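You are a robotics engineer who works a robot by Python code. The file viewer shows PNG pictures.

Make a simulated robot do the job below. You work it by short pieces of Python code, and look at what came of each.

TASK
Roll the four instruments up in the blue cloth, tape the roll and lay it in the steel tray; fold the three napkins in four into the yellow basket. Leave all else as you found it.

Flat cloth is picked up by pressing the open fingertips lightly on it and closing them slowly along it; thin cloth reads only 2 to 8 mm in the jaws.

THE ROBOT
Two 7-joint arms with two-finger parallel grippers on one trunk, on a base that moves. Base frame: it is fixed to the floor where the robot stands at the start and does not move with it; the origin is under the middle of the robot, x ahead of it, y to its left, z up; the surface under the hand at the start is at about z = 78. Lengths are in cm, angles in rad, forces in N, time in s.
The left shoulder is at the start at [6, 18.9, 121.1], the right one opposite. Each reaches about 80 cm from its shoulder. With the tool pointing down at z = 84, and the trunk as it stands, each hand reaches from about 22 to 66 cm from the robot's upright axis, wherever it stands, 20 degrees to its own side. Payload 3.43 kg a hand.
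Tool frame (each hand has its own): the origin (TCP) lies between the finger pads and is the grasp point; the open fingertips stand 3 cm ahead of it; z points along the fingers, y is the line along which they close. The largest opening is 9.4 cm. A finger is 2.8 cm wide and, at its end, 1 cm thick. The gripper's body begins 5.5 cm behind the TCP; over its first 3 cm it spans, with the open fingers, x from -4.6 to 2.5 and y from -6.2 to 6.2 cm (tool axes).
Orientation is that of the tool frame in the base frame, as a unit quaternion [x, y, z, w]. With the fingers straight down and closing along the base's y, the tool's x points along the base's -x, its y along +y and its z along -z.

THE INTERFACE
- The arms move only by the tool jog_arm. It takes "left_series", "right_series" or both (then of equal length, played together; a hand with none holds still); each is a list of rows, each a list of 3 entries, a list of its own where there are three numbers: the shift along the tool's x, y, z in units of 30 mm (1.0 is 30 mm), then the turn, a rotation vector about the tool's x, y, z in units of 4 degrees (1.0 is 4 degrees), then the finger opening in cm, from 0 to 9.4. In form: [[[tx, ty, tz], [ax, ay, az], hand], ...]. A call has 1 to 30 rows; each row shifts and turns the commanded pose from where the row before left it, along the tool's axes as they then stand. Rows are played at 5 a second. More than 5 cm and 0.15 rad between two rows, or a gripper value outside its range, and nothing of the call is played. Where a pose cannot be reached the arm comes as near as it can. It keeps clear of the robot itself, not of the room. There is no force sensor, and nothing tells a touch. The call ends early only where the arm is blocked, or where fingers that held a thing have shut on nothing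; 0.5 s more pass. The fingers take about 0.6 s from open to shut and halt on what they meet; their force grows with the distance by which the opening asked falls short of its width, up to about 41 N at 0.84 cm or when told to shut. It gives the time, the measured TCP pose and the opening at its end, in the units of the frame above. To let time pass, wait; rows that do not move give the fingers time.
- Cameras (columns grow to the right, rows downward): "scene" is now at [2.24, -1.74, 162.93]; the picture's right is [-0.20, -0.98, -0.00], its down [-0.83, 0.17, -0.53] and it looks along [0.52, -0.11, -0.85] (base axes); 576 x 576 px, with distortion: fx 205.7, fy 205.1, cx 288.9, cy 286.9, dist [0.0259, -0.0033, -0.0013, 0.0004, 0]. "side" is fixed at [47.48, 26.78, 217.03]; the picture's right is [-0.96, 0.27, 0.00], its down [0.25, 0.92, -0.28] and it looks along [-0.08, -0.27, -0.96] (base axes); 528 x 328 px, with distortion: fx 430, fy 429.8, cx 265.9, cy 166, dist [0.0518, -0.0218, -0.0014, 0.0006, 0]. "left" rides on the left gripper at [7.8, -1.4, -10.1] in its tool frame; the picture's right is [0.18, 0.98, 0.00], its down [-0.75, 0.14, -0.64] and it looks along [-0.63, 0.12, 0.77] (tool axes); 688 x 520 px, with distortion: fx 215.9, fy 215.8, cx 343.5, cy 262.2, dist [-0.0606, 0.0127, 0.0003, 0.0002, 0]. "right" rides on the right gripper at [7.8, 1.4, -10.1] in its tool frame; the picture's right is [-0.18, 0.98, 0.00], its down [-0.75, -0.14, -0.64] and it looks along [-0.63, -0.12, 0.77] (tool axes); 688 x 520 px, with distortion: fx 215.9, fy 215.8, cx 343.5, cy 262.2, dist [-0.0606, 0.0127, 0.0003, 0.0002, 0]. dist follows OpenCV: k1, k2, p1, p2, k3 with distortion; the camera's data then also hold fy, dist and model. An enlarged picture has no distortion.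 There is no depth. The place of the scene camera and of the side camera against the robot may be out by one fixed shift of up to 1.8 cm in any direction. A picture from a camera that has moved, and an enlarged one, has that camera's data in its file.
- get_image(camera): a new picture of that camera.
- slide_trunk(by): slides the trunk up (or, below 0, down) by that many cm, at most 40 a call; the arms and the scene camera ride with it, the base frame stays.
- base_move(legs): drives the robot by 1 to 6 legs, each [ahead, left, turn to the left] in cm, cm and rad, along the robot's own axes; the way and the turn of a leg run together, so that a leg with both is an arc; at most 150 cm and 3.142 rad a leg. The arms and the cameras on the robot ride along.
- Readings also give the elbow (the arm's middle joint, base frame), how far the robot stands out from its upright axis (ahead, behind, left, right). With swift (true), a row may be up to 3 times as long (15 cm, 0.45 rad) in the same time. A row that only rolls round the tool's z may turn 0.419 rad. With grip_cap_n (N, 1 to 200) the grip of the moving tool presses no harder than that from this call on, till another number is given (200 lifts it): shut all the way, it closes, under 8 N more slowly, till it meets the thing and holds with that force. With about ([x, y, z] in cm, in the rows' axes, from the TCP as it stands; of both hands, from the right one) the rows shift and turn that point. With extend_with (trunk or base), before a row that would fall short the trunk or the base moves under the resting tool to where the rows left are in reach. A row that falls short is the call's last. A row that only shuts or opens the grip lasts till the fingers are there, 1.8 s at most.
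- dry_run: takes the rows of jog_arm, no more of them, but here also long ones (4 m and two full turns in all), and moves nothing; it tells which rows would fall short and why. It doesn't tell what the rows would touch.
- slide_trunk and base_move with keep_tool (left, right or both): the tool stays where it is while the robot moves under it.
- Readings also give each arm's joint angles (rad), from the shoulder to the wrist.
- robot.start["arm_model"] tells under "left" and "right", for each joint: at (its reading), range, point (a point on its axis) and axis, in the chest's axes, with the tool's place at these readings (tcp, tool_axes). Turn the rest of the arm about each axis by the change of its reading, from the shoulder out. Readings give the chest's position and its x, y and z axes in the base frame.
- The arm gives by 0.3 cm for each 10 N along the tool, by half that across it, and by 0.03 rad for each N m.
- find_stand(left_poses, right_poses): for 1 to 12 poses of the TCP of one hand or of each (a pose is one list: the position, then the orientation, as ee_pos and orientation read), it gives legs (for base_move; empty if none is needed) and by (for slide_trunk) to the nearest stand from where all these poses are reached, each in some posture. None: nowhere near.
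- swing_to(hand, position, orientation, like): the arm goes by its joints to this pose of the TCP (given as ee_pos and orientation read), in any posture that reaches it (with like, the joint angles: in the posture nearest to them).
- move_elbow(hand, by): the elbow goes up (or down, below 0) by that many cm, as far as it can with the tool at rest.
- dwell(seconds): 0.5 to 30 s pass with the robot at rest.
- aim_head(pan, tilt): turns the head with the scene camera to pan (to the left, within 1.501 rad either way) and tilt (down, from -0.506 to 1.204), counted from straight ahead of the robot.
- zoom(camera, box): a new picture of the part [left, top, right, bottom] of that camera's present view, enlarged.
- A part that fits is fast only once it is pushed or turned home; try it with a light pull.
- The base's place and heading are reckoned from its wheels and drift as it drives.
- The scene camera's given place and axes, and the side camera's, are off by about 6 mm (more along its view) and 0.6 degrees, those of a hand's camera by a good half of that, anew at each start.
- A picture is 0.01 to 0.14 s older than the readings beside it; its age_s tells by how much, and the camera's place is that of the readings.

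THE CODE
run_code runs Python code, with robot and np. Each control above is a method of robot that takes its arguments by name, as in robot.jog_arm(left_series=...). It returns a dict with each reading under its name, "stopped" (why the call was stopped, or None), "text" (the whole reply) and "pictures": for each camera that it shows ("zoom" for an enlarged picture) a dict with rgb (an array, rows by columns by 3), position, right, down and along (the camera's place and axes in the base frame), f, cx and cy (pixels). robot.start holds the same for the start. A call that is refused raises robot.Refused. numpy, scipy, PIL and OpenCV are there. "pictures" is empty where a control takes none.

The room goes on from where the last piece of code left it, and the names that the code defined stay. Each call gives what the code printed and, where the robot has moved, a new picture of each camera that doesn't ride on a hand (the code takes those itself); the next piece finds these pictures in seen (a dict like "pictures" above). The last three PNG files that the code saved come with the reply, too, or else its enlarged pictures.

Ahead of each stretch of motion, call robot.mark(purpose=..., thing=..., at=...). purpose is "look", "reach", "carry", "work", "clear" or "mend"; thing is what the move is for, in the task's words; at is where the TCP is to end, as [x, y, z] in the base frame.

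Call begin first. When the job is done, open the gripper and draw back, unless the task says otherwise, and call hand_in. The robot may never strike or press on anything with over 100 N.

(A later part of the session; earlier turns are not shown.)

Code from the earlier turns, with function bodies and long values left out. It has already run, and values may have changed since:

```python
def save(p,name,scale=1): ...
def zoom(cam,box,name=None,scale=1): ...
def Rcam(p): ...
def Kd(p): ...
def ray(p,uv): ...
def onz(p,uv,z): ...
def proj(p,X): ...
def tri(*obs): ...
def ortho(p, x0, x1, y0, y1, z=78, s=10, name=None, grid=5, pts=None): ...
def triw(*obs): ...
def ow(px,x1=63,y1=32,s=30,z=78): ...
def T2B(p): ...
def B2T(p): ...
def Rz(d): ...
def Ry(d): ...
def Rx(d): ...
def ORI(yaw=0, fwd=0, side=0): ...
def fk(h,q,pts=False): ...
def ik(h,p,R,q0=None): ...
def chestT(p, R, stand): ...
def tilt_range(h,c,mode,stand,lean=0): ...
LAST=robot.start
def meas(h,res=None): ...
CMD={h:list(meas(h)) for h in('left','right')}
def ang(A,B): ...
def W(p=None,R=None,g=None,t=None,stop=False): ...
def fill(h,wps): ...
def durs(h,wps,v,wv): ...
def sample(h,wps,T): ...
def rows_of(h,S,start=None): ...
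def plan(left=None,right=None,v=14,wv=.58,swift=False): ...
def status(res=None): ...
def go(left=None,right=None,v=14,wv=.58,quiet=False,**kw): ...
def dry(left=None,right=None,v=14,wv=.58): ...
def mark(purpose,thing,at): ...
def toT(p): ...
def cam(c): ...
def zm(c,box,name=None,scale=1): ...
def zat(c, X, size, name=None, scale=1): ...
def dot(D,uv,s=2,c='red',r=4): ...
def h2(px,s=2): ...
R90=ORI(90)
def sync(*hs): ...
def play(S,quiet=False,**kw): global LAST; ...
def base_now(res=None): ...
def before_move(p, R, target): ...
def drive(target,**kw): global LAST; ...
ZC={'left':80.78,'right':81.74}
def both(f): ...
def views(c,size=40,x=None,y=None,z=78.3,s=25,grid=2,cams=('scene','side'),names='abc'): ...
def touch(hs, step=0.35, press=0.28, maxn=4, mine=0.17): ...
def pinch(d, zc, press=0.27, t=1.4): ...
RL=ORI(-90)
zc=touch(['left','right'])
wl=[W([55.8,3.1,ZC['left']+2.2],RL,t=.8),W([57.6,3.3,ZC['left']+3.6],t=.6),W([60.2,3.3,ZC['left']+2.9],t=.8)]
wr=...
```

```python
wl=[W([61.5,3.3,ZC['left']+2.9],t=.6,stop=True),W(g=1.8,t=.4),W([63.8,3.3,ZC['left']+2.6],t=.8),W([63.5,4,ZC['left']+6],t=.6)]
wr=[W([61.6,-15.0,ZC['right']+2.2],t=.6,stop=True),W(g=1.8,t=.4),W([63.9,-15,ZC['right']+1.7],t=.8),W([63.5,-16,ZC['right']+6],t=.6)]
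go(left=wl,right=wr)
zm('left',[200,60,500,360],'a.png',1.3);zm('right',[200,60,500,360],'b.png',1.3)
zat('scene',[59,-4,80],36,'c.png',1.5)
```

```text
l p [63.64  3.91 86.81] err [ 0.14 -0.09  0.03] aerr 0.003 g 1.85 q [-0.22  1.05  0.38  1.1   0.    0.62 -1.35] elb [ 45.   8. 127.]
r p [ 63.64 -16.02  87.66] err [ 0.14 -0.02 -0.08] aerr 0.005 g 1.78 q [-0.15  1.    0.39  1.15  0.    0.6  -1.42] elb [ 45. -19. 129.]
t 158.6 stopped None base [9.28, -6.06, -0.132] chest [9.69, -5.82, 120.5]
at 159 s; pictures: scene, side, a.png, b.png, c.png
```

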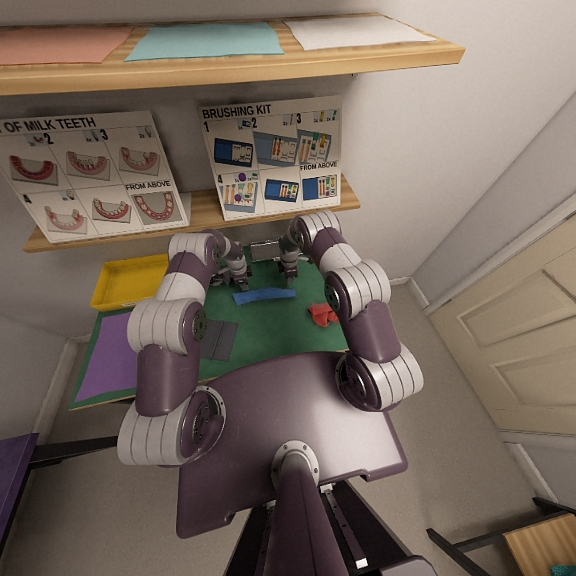

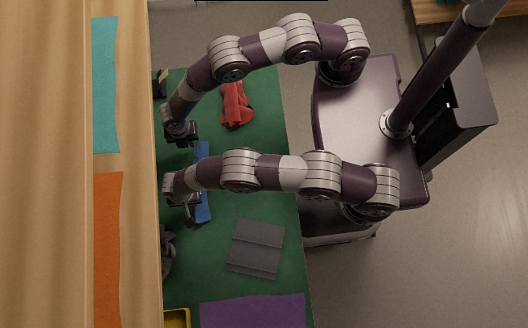

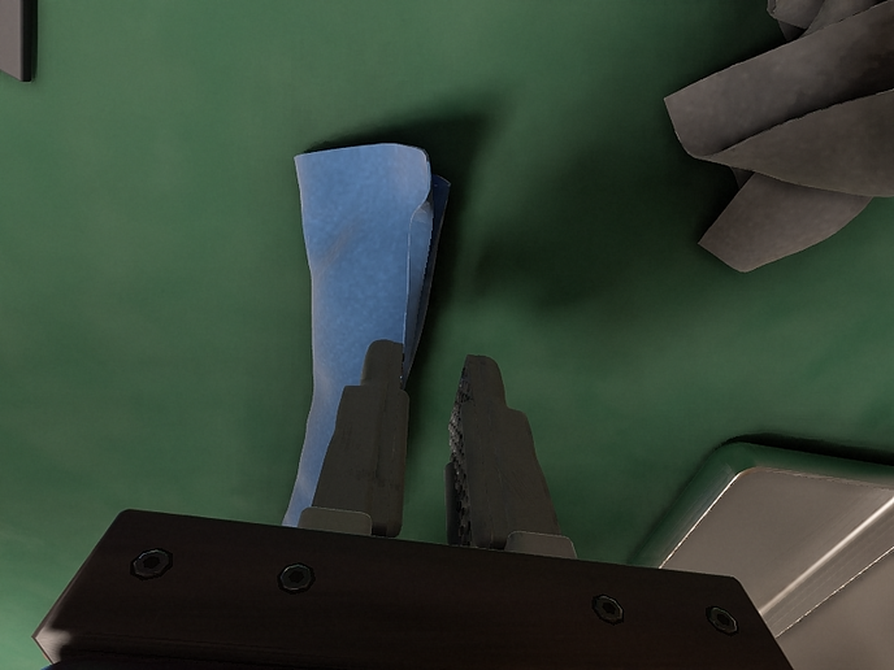

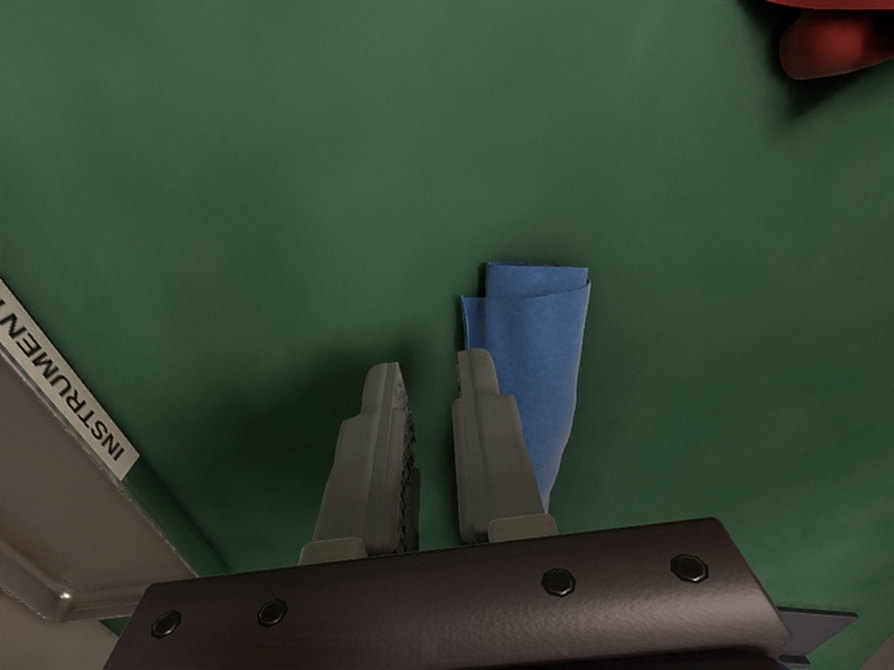

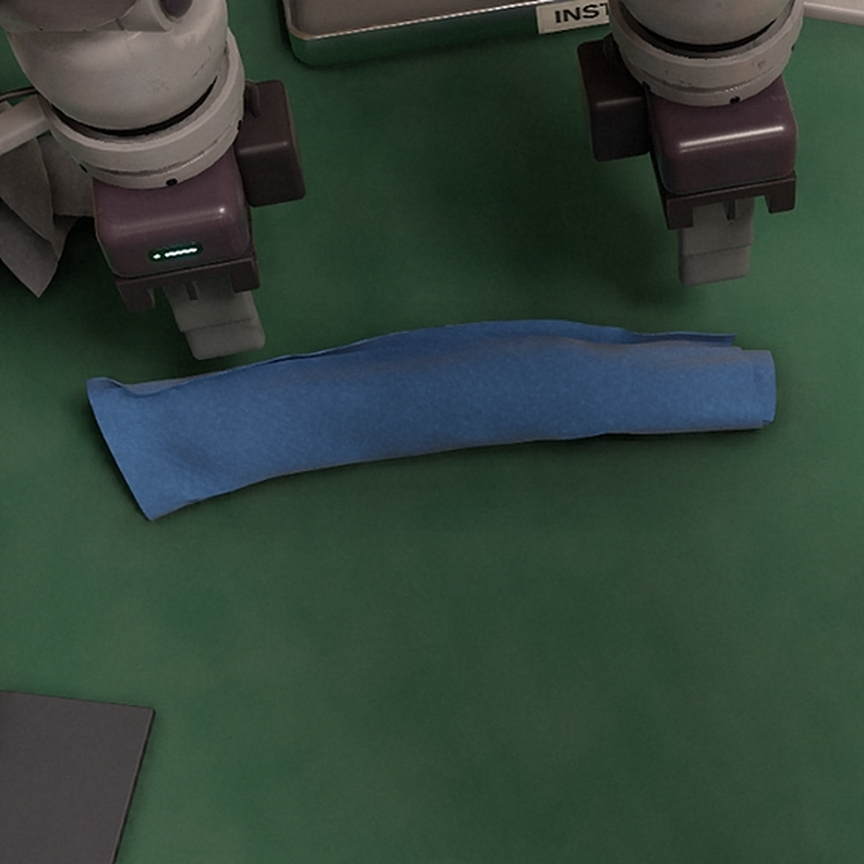

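```python
vv=views([59,-4],36,x=(50,70),z=79.5,s=28,grid=1,cams=('scene','left','right'))
pt=zm('side',[140,55,190,105])
for px in [(444,294),(450,376),(564,169),(569,253)]:
    print([onz(pt,h2(px),z).round(1).tolist() for z in (84,88,92)])
```

```text
[[70.4, -41.9, 84.0], [69.6, -39.6, 88.0], [68.8, -37.4, 92.0]]
[[70.4, -39.5, 84.0], [69.6, -37.3, 88.0], [68.8, -35.1, 92.0]]
[[67.1, -45.1, 84.0], [66.4, -42.7, 88.0], [65.7, -40.4, 92.0]]
[[67.1, -42.6, 84.0], [66.4, -40.3, 88.0], [65.7, -38.1, 92.0]]
at 159 s; pictures: a.png, b.png, c.png
```

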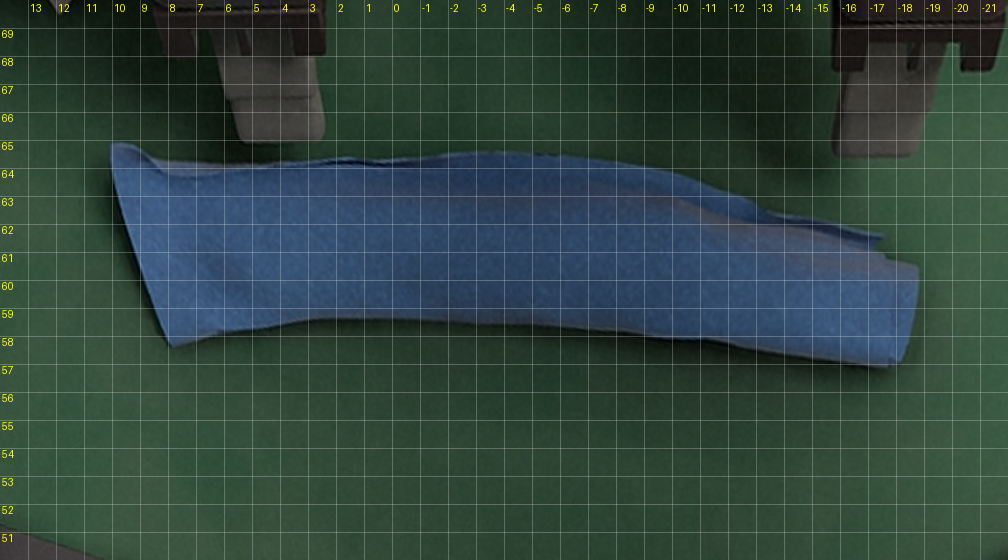

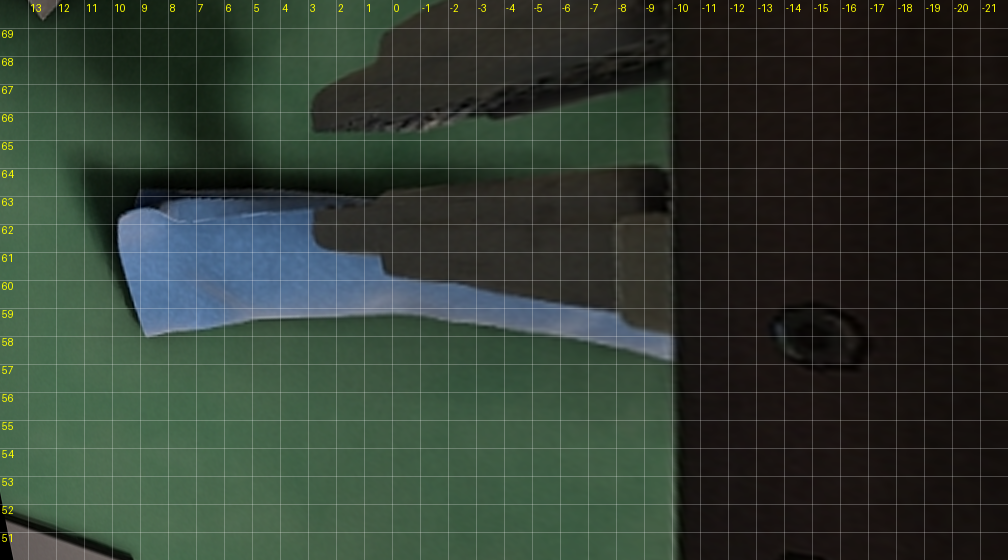

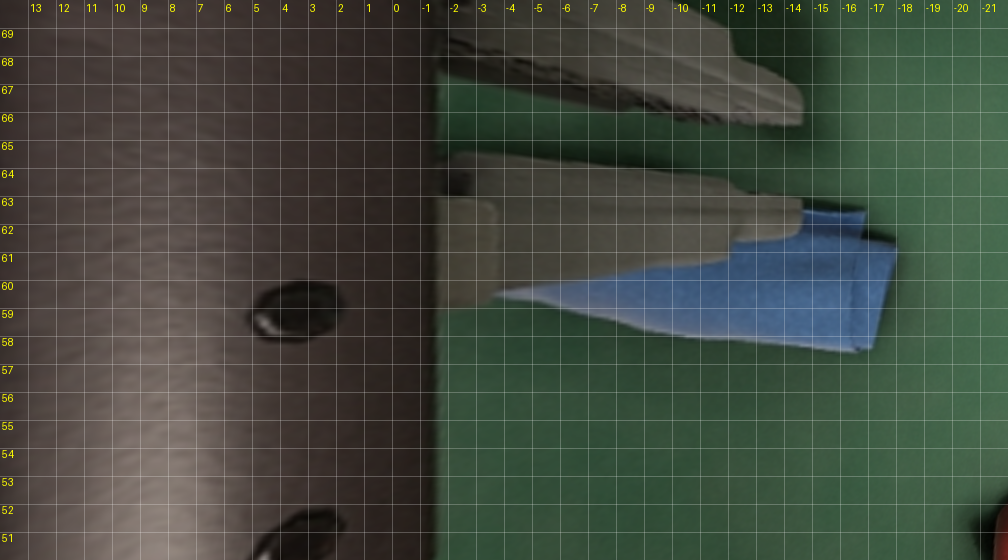

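```python
RLg=ORI(-93)
wl=[W([59.5,-1.5,86],RLg,7.0,t=1.0),W([58.4,-3.2,83.9],t=.6),W([60.6,-3.2,83.3],t=.8),W([60.7,-3.2,81.05],t=.8)]
wr=[W([61,-23,93],ORI(90,9),t=1.0),W([60,-29,97],ORI(90,15),t=.6),W([60,-35,99],ORI(90,22),3.0,t=.8),W([60.5,-38.5,99],ORI(90,27),t=.8)]
r_=dry(left=wl,right=wr)
mark('reach','blue cloth roll',[60.7,-3.2,81])
if 'every row' in r_['text']:
    go(left=wl,right=wr)
    go(left=[W(g=2.5,t=1.0),W(t=.6)],grip_cap_n=12)
zm('left',[160,40,560,400],'a.png',1.3);Rt1=cam('right');save(Rt1,'b.png',1.5)
zat('scene',[60,-4,80],36,'c.png',1.5)
```

```text
16 rows; every row is in reach
l p [60.8  -3.32 81.08] err [ 0.1  -0.12  0.03] aerr 0.007 g 7.03 q [-0.38  1.2   0.38  1.   -0.01  0.56 -1.23] elb [ 44.   3. 123.]
r p [ 60.54 -38.51  99.  ] err [ 0.04 -0.01  0.  ] aerr 0.003 g 2.97 q [ 0.41  0.2   1.07  1.25  0.8   0.25 -2.72] elb [ 34. -31. 137.]
t 163.0 stopped None base [9.28, -6.06, -0.132] chest [9.58, -5.96, 120.51]
l p [60.79 -3.31 81.12] err [ 0.09 -0.11  0.07] aerr 0.004 g 2.41 q [-0.38  1.2   0.38  1.   -0.01  0.56 -1.24] elb [ 44.   3. 123.]
r p [ 60.53 -38.5   99.  ] err [0.03 0.   0.  ] aerr 0.003 g 2.97 q [ 0.41  0.2   1.07  1.25  0.8   0.25 -2.72] elb [ 34. -31. 137.]
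t 171.7 stopped None base [9.28, -6.06, -0.132] chest [9.58, -5.95, 120.51]
at 172 s; pictures: scene, side, a.png, b.png, c.png
```

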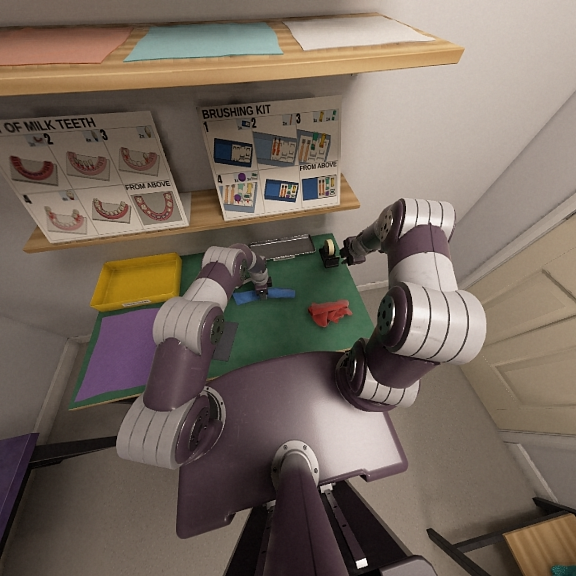

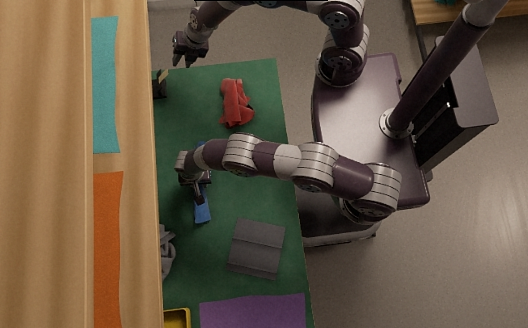

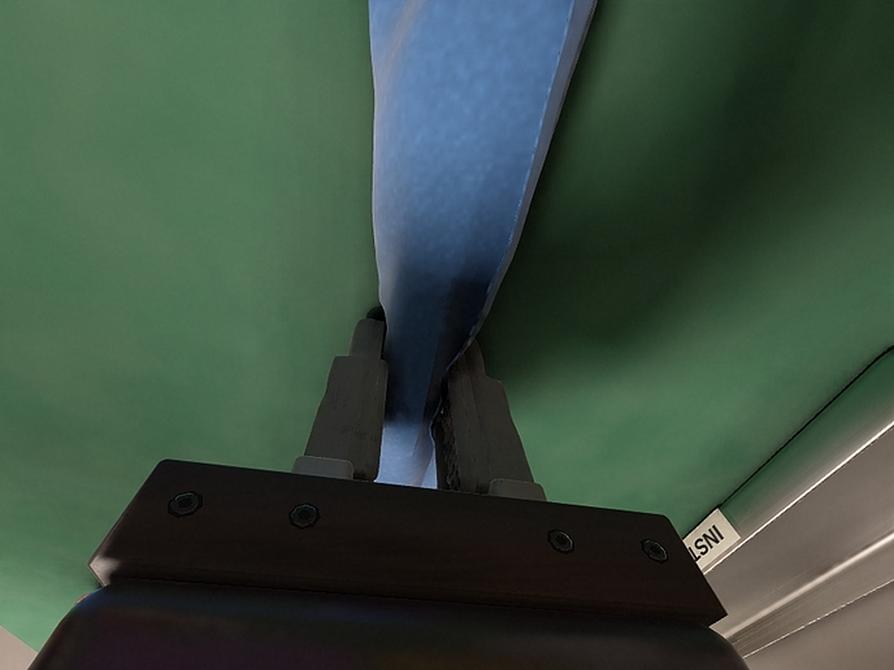

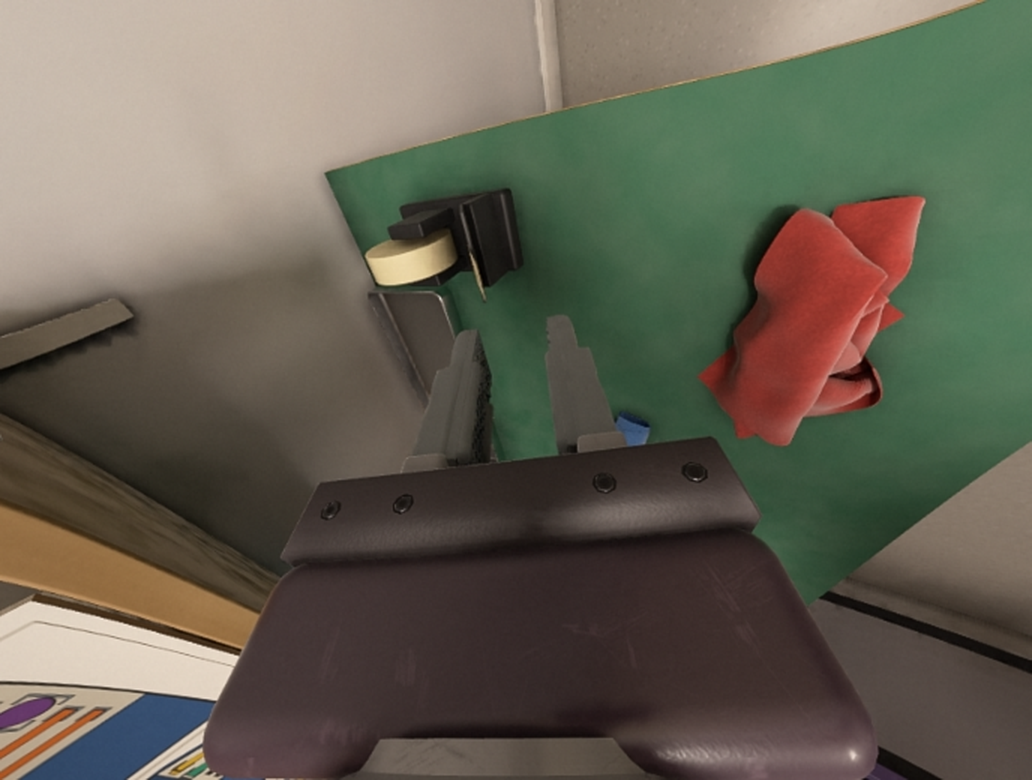

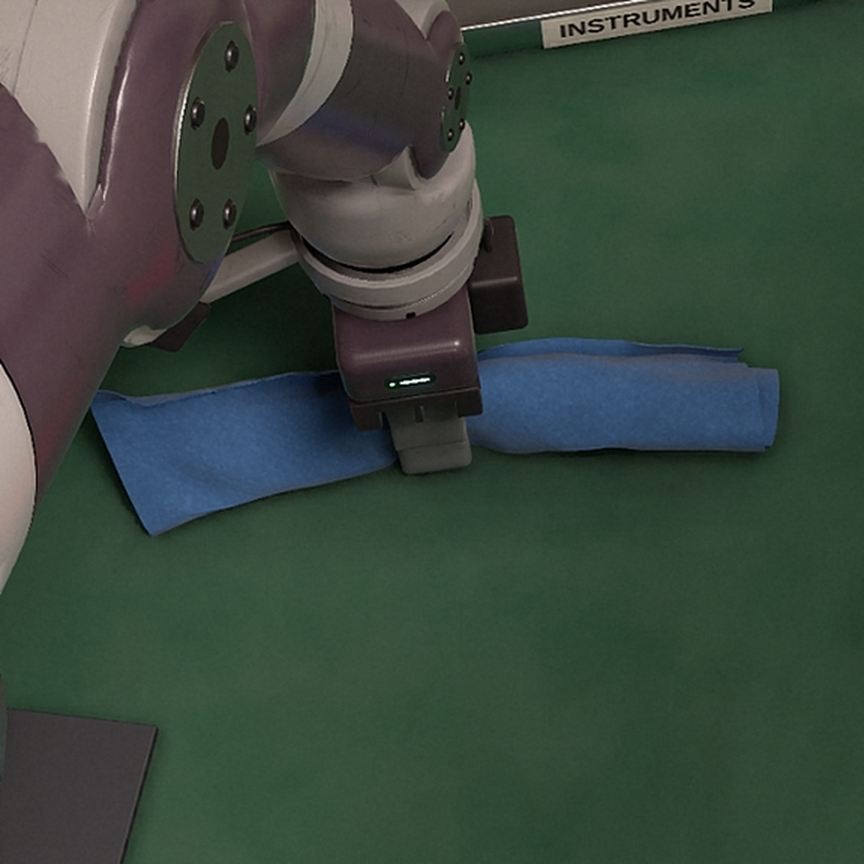

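```python
def TIP(tip,R,g=None,t=None,stop=False): return W(np.array(tip,float)-3*R[:,2],R,g,t,stop)
z0=ZC['left']-3
go(left=[W(g=2.0,t=.4),W(t=.4)],quiet=True);print(LAST['left_grip_width'])
wl=[TIP([60.7-3*a/45,-3.2,z0+max(.3,2.3*np.sin(np.radians(a))+.2)],ORI(-93+3*a/45,a),t=.6) for a in (15,30,45)]
dry(left=wl);mark('work','blue cloth roll',[55.6,-3.2,81.7])
go(left=wl)
zm('left',[160,0,560,400],'a.png',1.3)
zat('scene',[58,-4,80],36,'c.png',1.5);zat('side',[58,-4,80],36,'b.png',2)
```

```text
2.18
9 rows; every row is in reach
l p [55.63 -3.28 81.75] err [ 0.05 -0.08  0.02] aerr 0.004 g 2.05 q [-0.62  0.63  1.66  0.55 -2.25  0.56  1.22] elb [ 32.   3. 121.]
r p [ 60.52 -38.51  99.  ] err [ 0.02 -0.01  0.  ] aerr 0.003 g 2.97 q [ 0.41  0.21  1.1   1.22  0.81  0.25 -2.73] elb [ 34. -31. 138.]
t 176.1 stopped None base [9.28, -6.06, -0.132] chest [9.52, -5.92, 121.1]
at 178 s; pictures: scene, side, a.png, c.png, b.png
```

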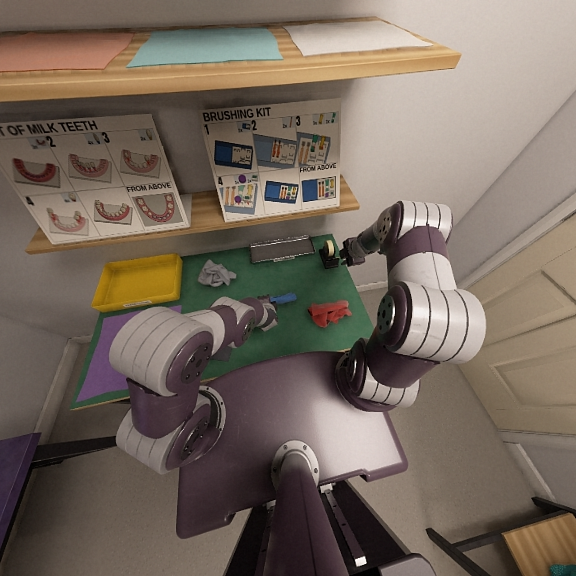

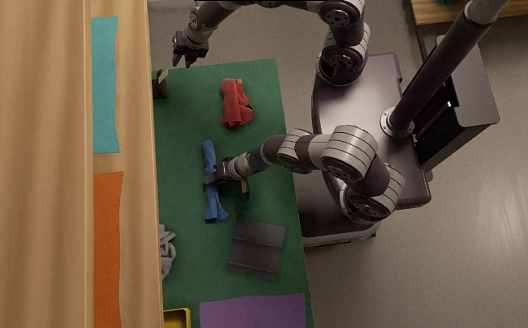

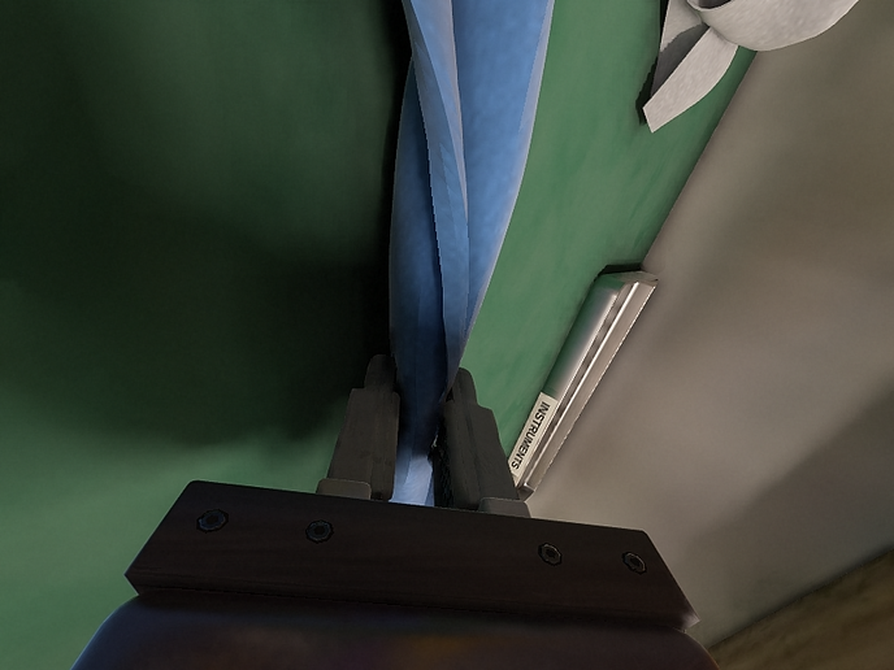

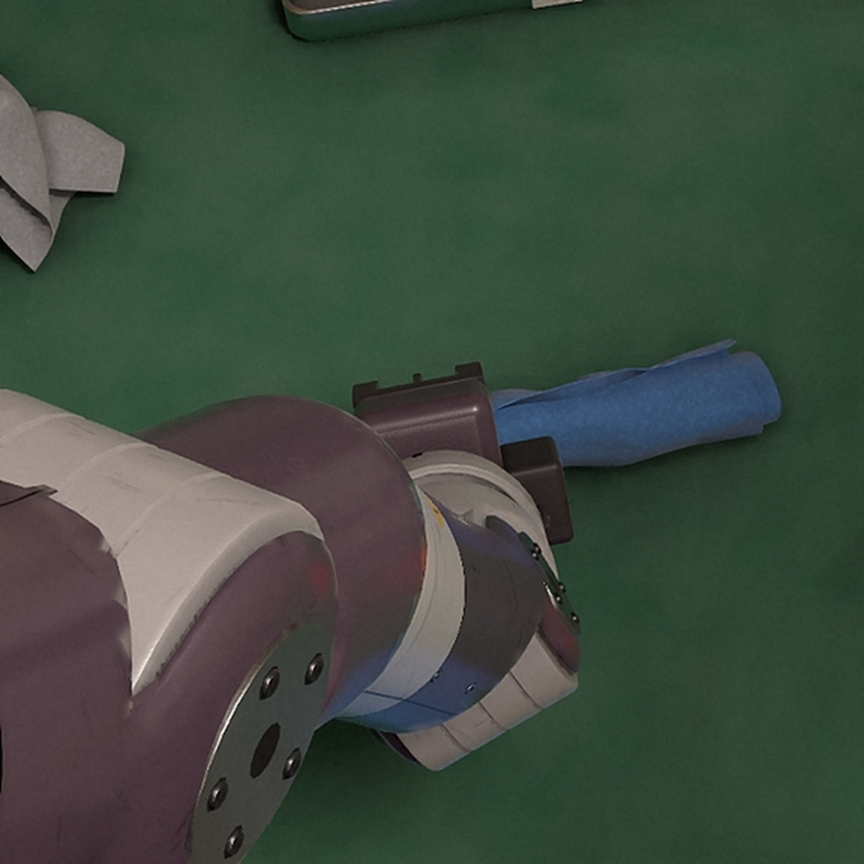

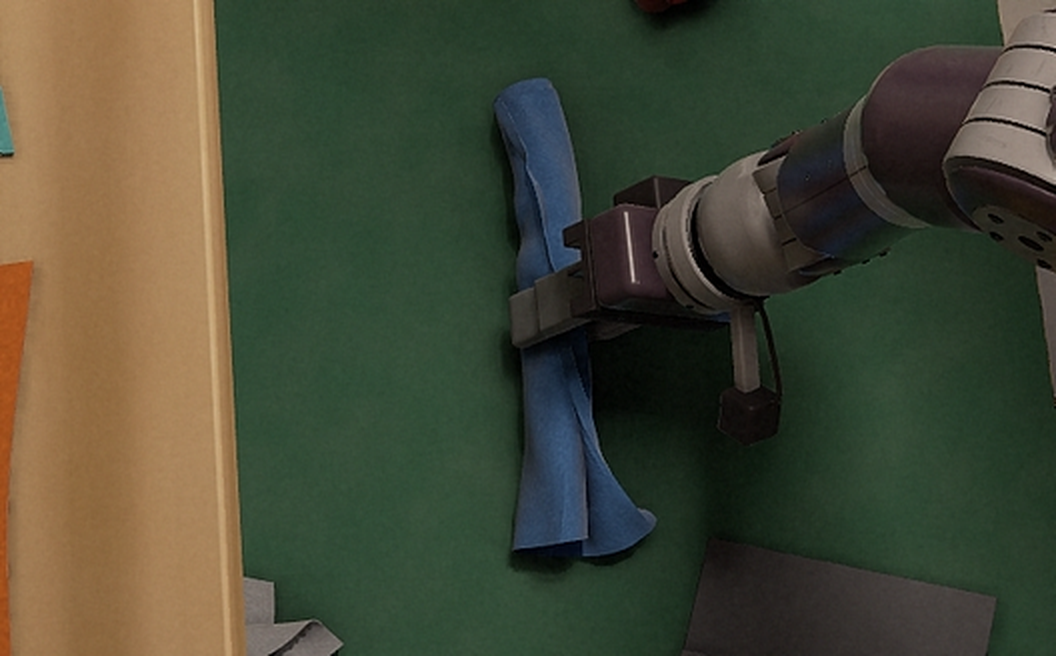

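```python
Rq=ORI(-91,33)
wl=[TIP([58.2,-3.2,z0+1.35],Rq,t=.8,stop=True),TIP([58.2,-3.2,z0+1.75],Rq,3.6,t=.6),TIP([57.9,-3.2,z0+2.2],Rq,5.0,t=.6),TIP([55.5,-2.5,z0+6],Rq,t=.8)]
mark('clear','blue cloth roll',[54,-2.5,86])
go(left=wl,grip_cap_n=200)
zm('left',[160,0,560,400],'a.png',1.3)
zat('scene',[58,-4,80],36,'c.png',1.5);zat('side',[58,-4,80],36,'b.png',2)
```

```text
STOPPED rows 0 14 stopped in row 1 (left hand): the held thing left the tool; the commanded pose is now the measured one []
l p [55.77 -3.34 81.75] err [ 1.9  -0.84 -4.55] aerr 0.172 g 1.82 q [-0.61  0.62  1.63  0.57 -2.22  0.51  1.18] elb [ 32.   3. 121.]
r p [ 60.54 -38.5   98.99] err [ 0.04 -0.   -0.01] aerr 0.003 g 2.97 q [ 0.41  0.21  1.1   1.22  0.81  0.25 -2.73] elb [ 34. -31. 138.]
t 178.5 stopped stopped in row 1 (left hand): the held thing left the tool; the commanded pose is now the measured one base [9.28, -6.06, -0.132] chest [9.55, -5.92, 121.1]
Traceback (most recent call last):
  File "code53", line 5, in <module>
    go(left=wl,grip_cap_n=200)
    ~~^^^^^^^^^^^^^^^^^^^^^^^^
  File "code11", line 82, in go
    return play(plan(left,right,v,wv,kw.get('swift',False)),quiet,**kw)
  File "code24", line 12, in play
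    raise RuntimeError('stopped')
RuntimeError: stopped
at 179 s; pictures: scene, side
```

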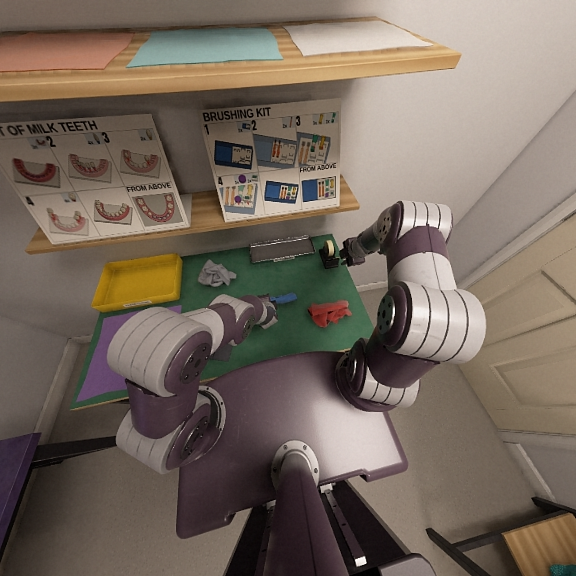

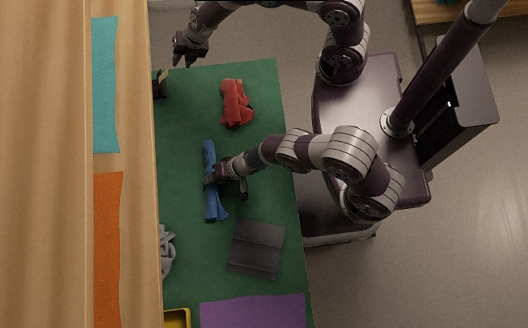

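```python
CMD['left'][2]=2.15
go(left=wl)
zm('left',[160,0,560,400],'a.png',1.3)
zat('scene',[58,-4,80],36,'c.png',1.5);zat('side',[58,-4,80],36,'b.png',2)
```

```text
l p [53.85 -2.53 86.32] err [-0.02 -0.03  0.02] aerr 0.006 g 5.02 q [-0.57  0.37  1.51  0.95 -2.14  0.35  1.07] elb [ 33.   4. 128.]
r p [ 60.56 -38.51  98.99] err [ 0.06 -0.01 -0.01] aerr 0.003 g 2.97 q [ 0.41  0.21  1.13  1.19  0.8   0.25 -2.72] elb [ 34. -31. 137.]
t 186.0 stopped None base [9.28, -6.06, -0.132] chest [9.54, -5.93, 121.5]
at 188 s; pictures: scene, side, a.png, c.png, b.png
```

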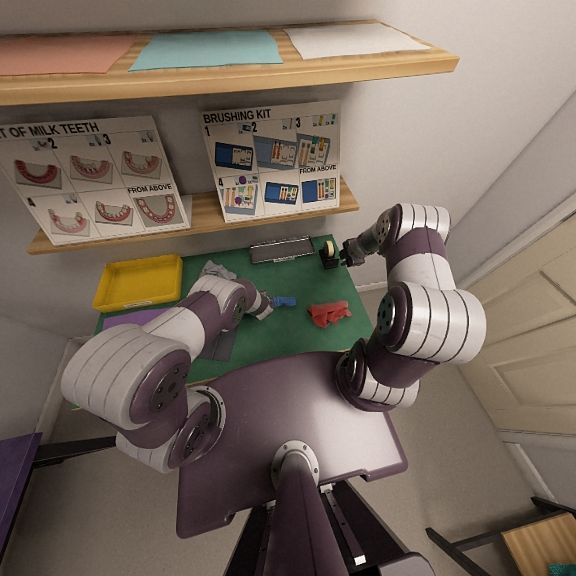

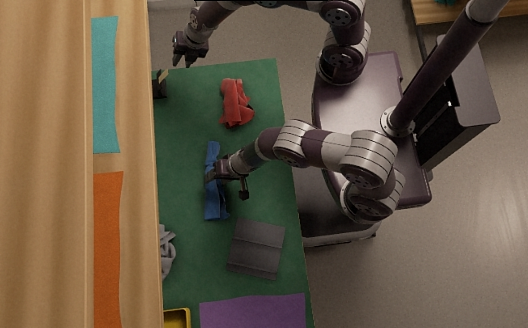

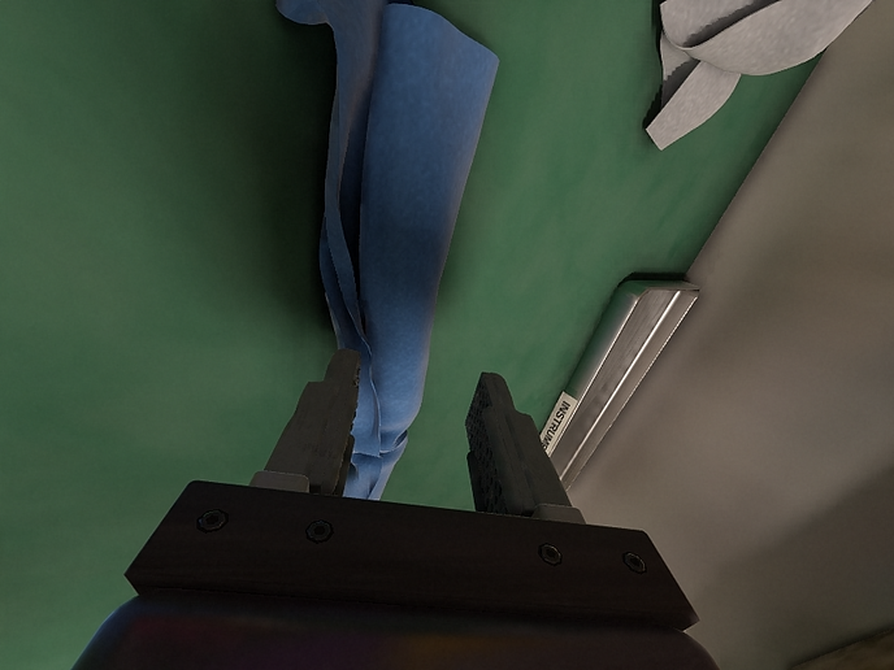

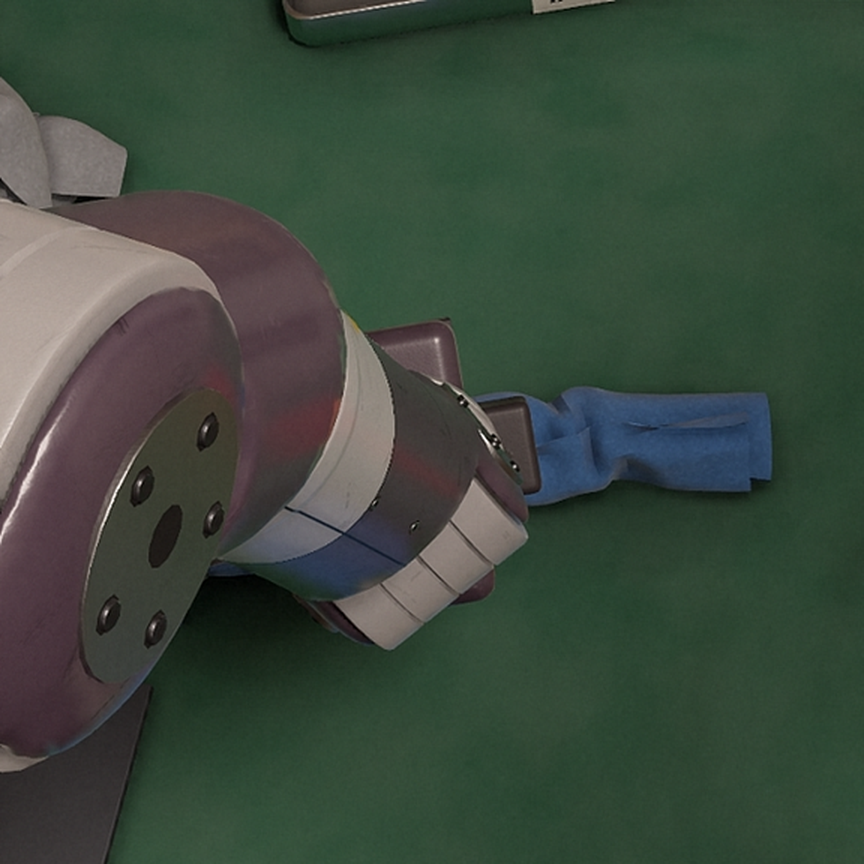

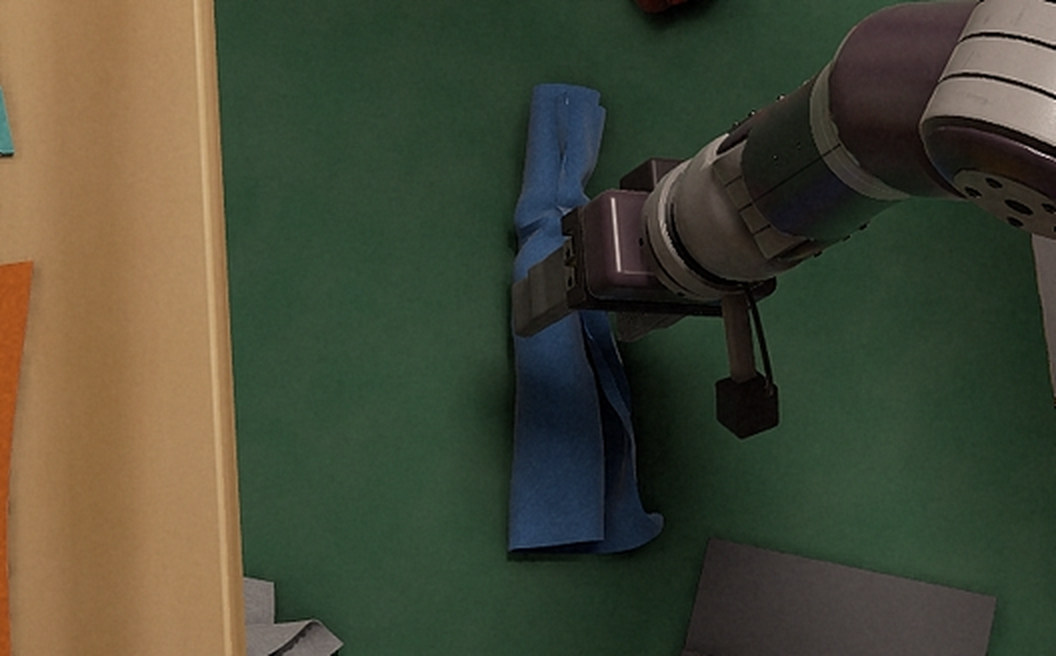

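```python
zat('scene',[56,-11,80],14,'a.png',1.5);zat('side',[56,-9,80],16,'b.png',1.8)
zRt=zm('right',[235,110,365,220],'c.png',1.5)
```

```text
at 193 s; pictures: a.png, b.png, c.png
```

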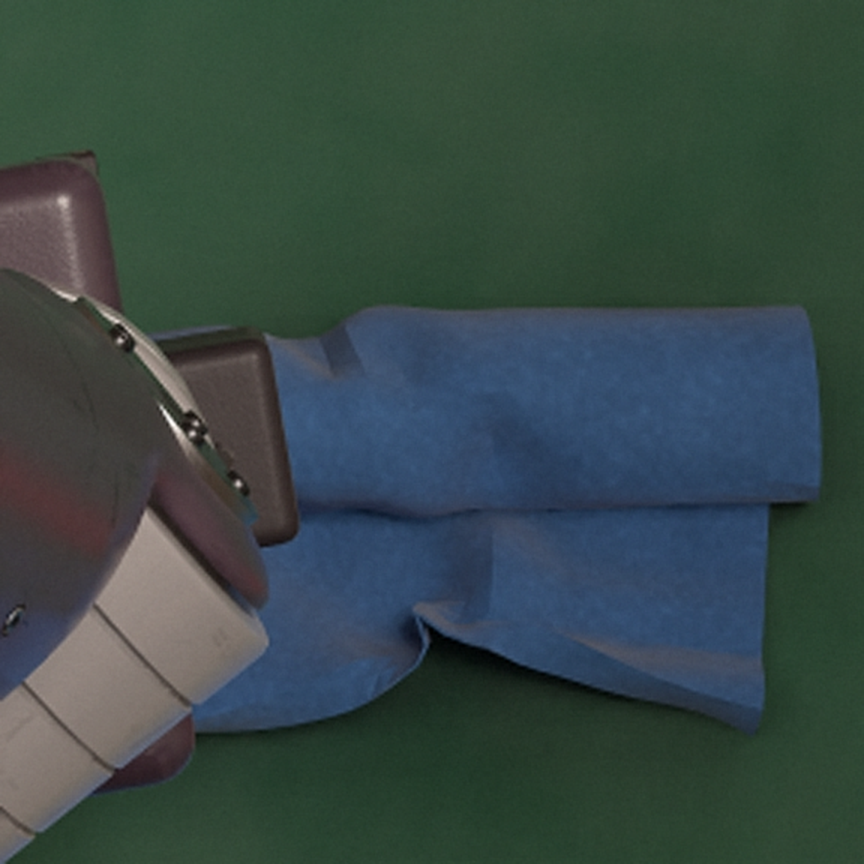

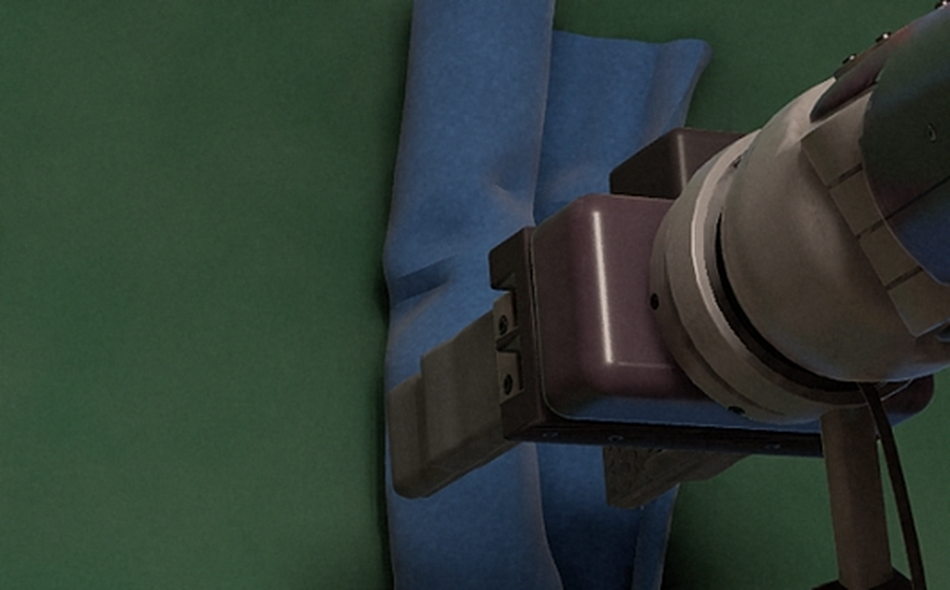

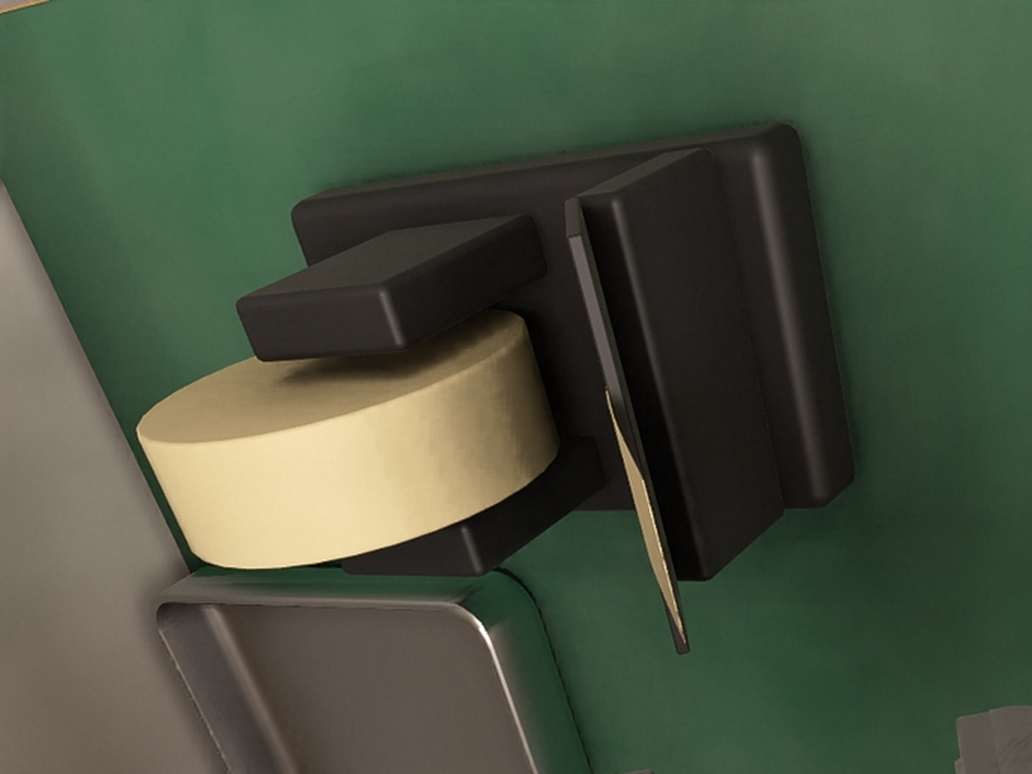

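```python
mark('mend','blue cloth',[51,4,81])
wl=[W([52,2,88.5],ORI(-90,12),3.0,t=1.2),W([51,4.5,87],RL,t=1.0)]
wr=[W([54,-24,93],ORI(90,10),t=1.2),W([50.5,-14.5,87.5],R90,t=1.0)]
r_=dry(left=wl,right=wr)
if 'every row' in r_['text']: go(left=wl,right=wr)
vv=views([54,-4],36,x=(44,64),z=78.8,s=28,grid=1,cams=('scene','left','right'))
```

```text
11 rows; every row is in reach
l p [50.96  4.54 87.04] err [-0.04  0.04  0.04] aerr 0.005 g 3.0 q [-0.28  0.74  0.58  1.61  0.02  0.21 -1.31] elb [ 42.   7. 133.]
r p [ 50.69 -14.5   87.46] err [ 0.19  0.   -0.04] aerr 0.004 g 2.97 q [-0.25  0.69  0.65  1.6   0.    0.21 -1.32] elb [ 42. -17. 134.]
t 197.7 stopped None base [9.28, -6.06, -0.132] chest [9.58, -5.82, 121.06]
at 199 s; pictures: scene, side, a.png, b.png, c.png
```

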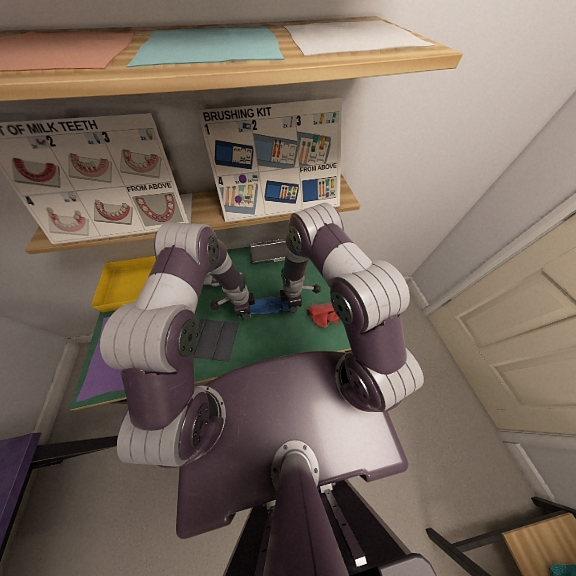

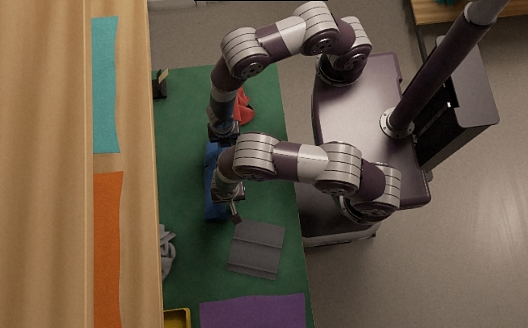

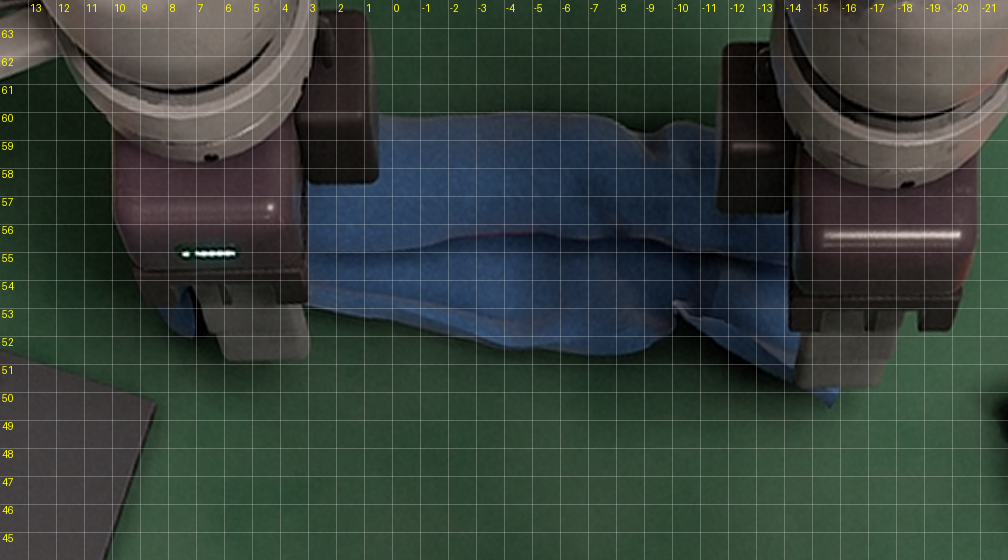

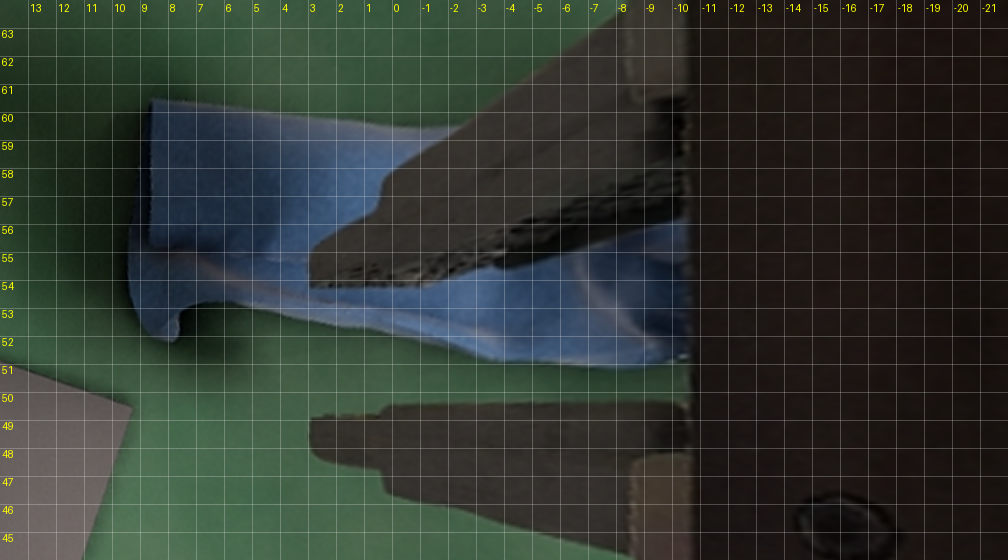

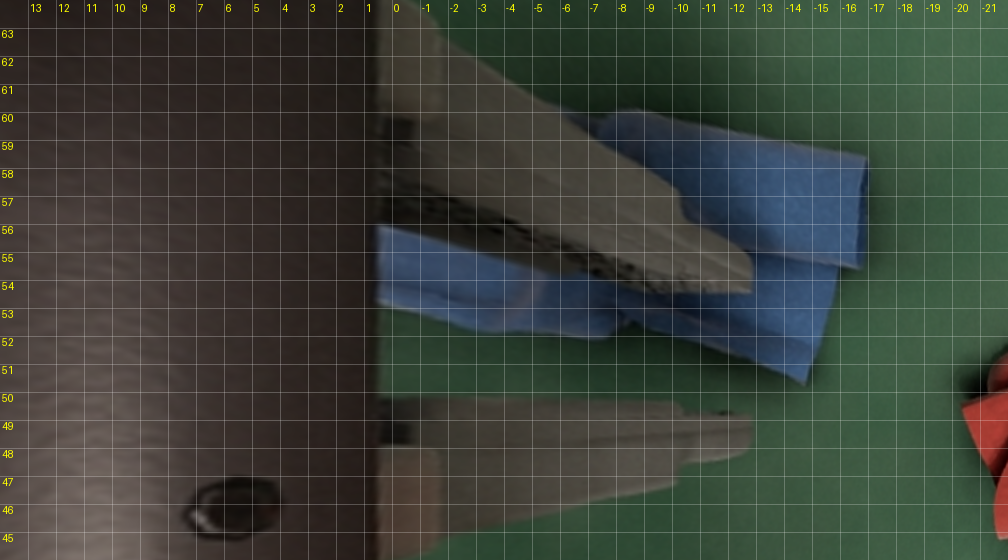

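```python
go(left=[W([52.2,3.2,83.6],RL,2.9,t=.8),W([52.35,3.0,ZC['left']-.25],t=.8),W(t=.2)],right=[W([51.7,-13,84.5],ORI(78),2.9,t=.8),W([51.85,-12.7,ZC['right']-.38],t=.8),W(t=.2)],quiet=True)
zc=touch(['left','right'])
zm('left',[200,60,500,360],'a.png',1);zm('right',[200,60,500,360],'b.png',1)
```

```text
touch {'left': 80.79, 'right': 81.63} {'left': 0.26, 'right': 0.27}
at 206 s; pictures: scene, side, a.png, b.png
```

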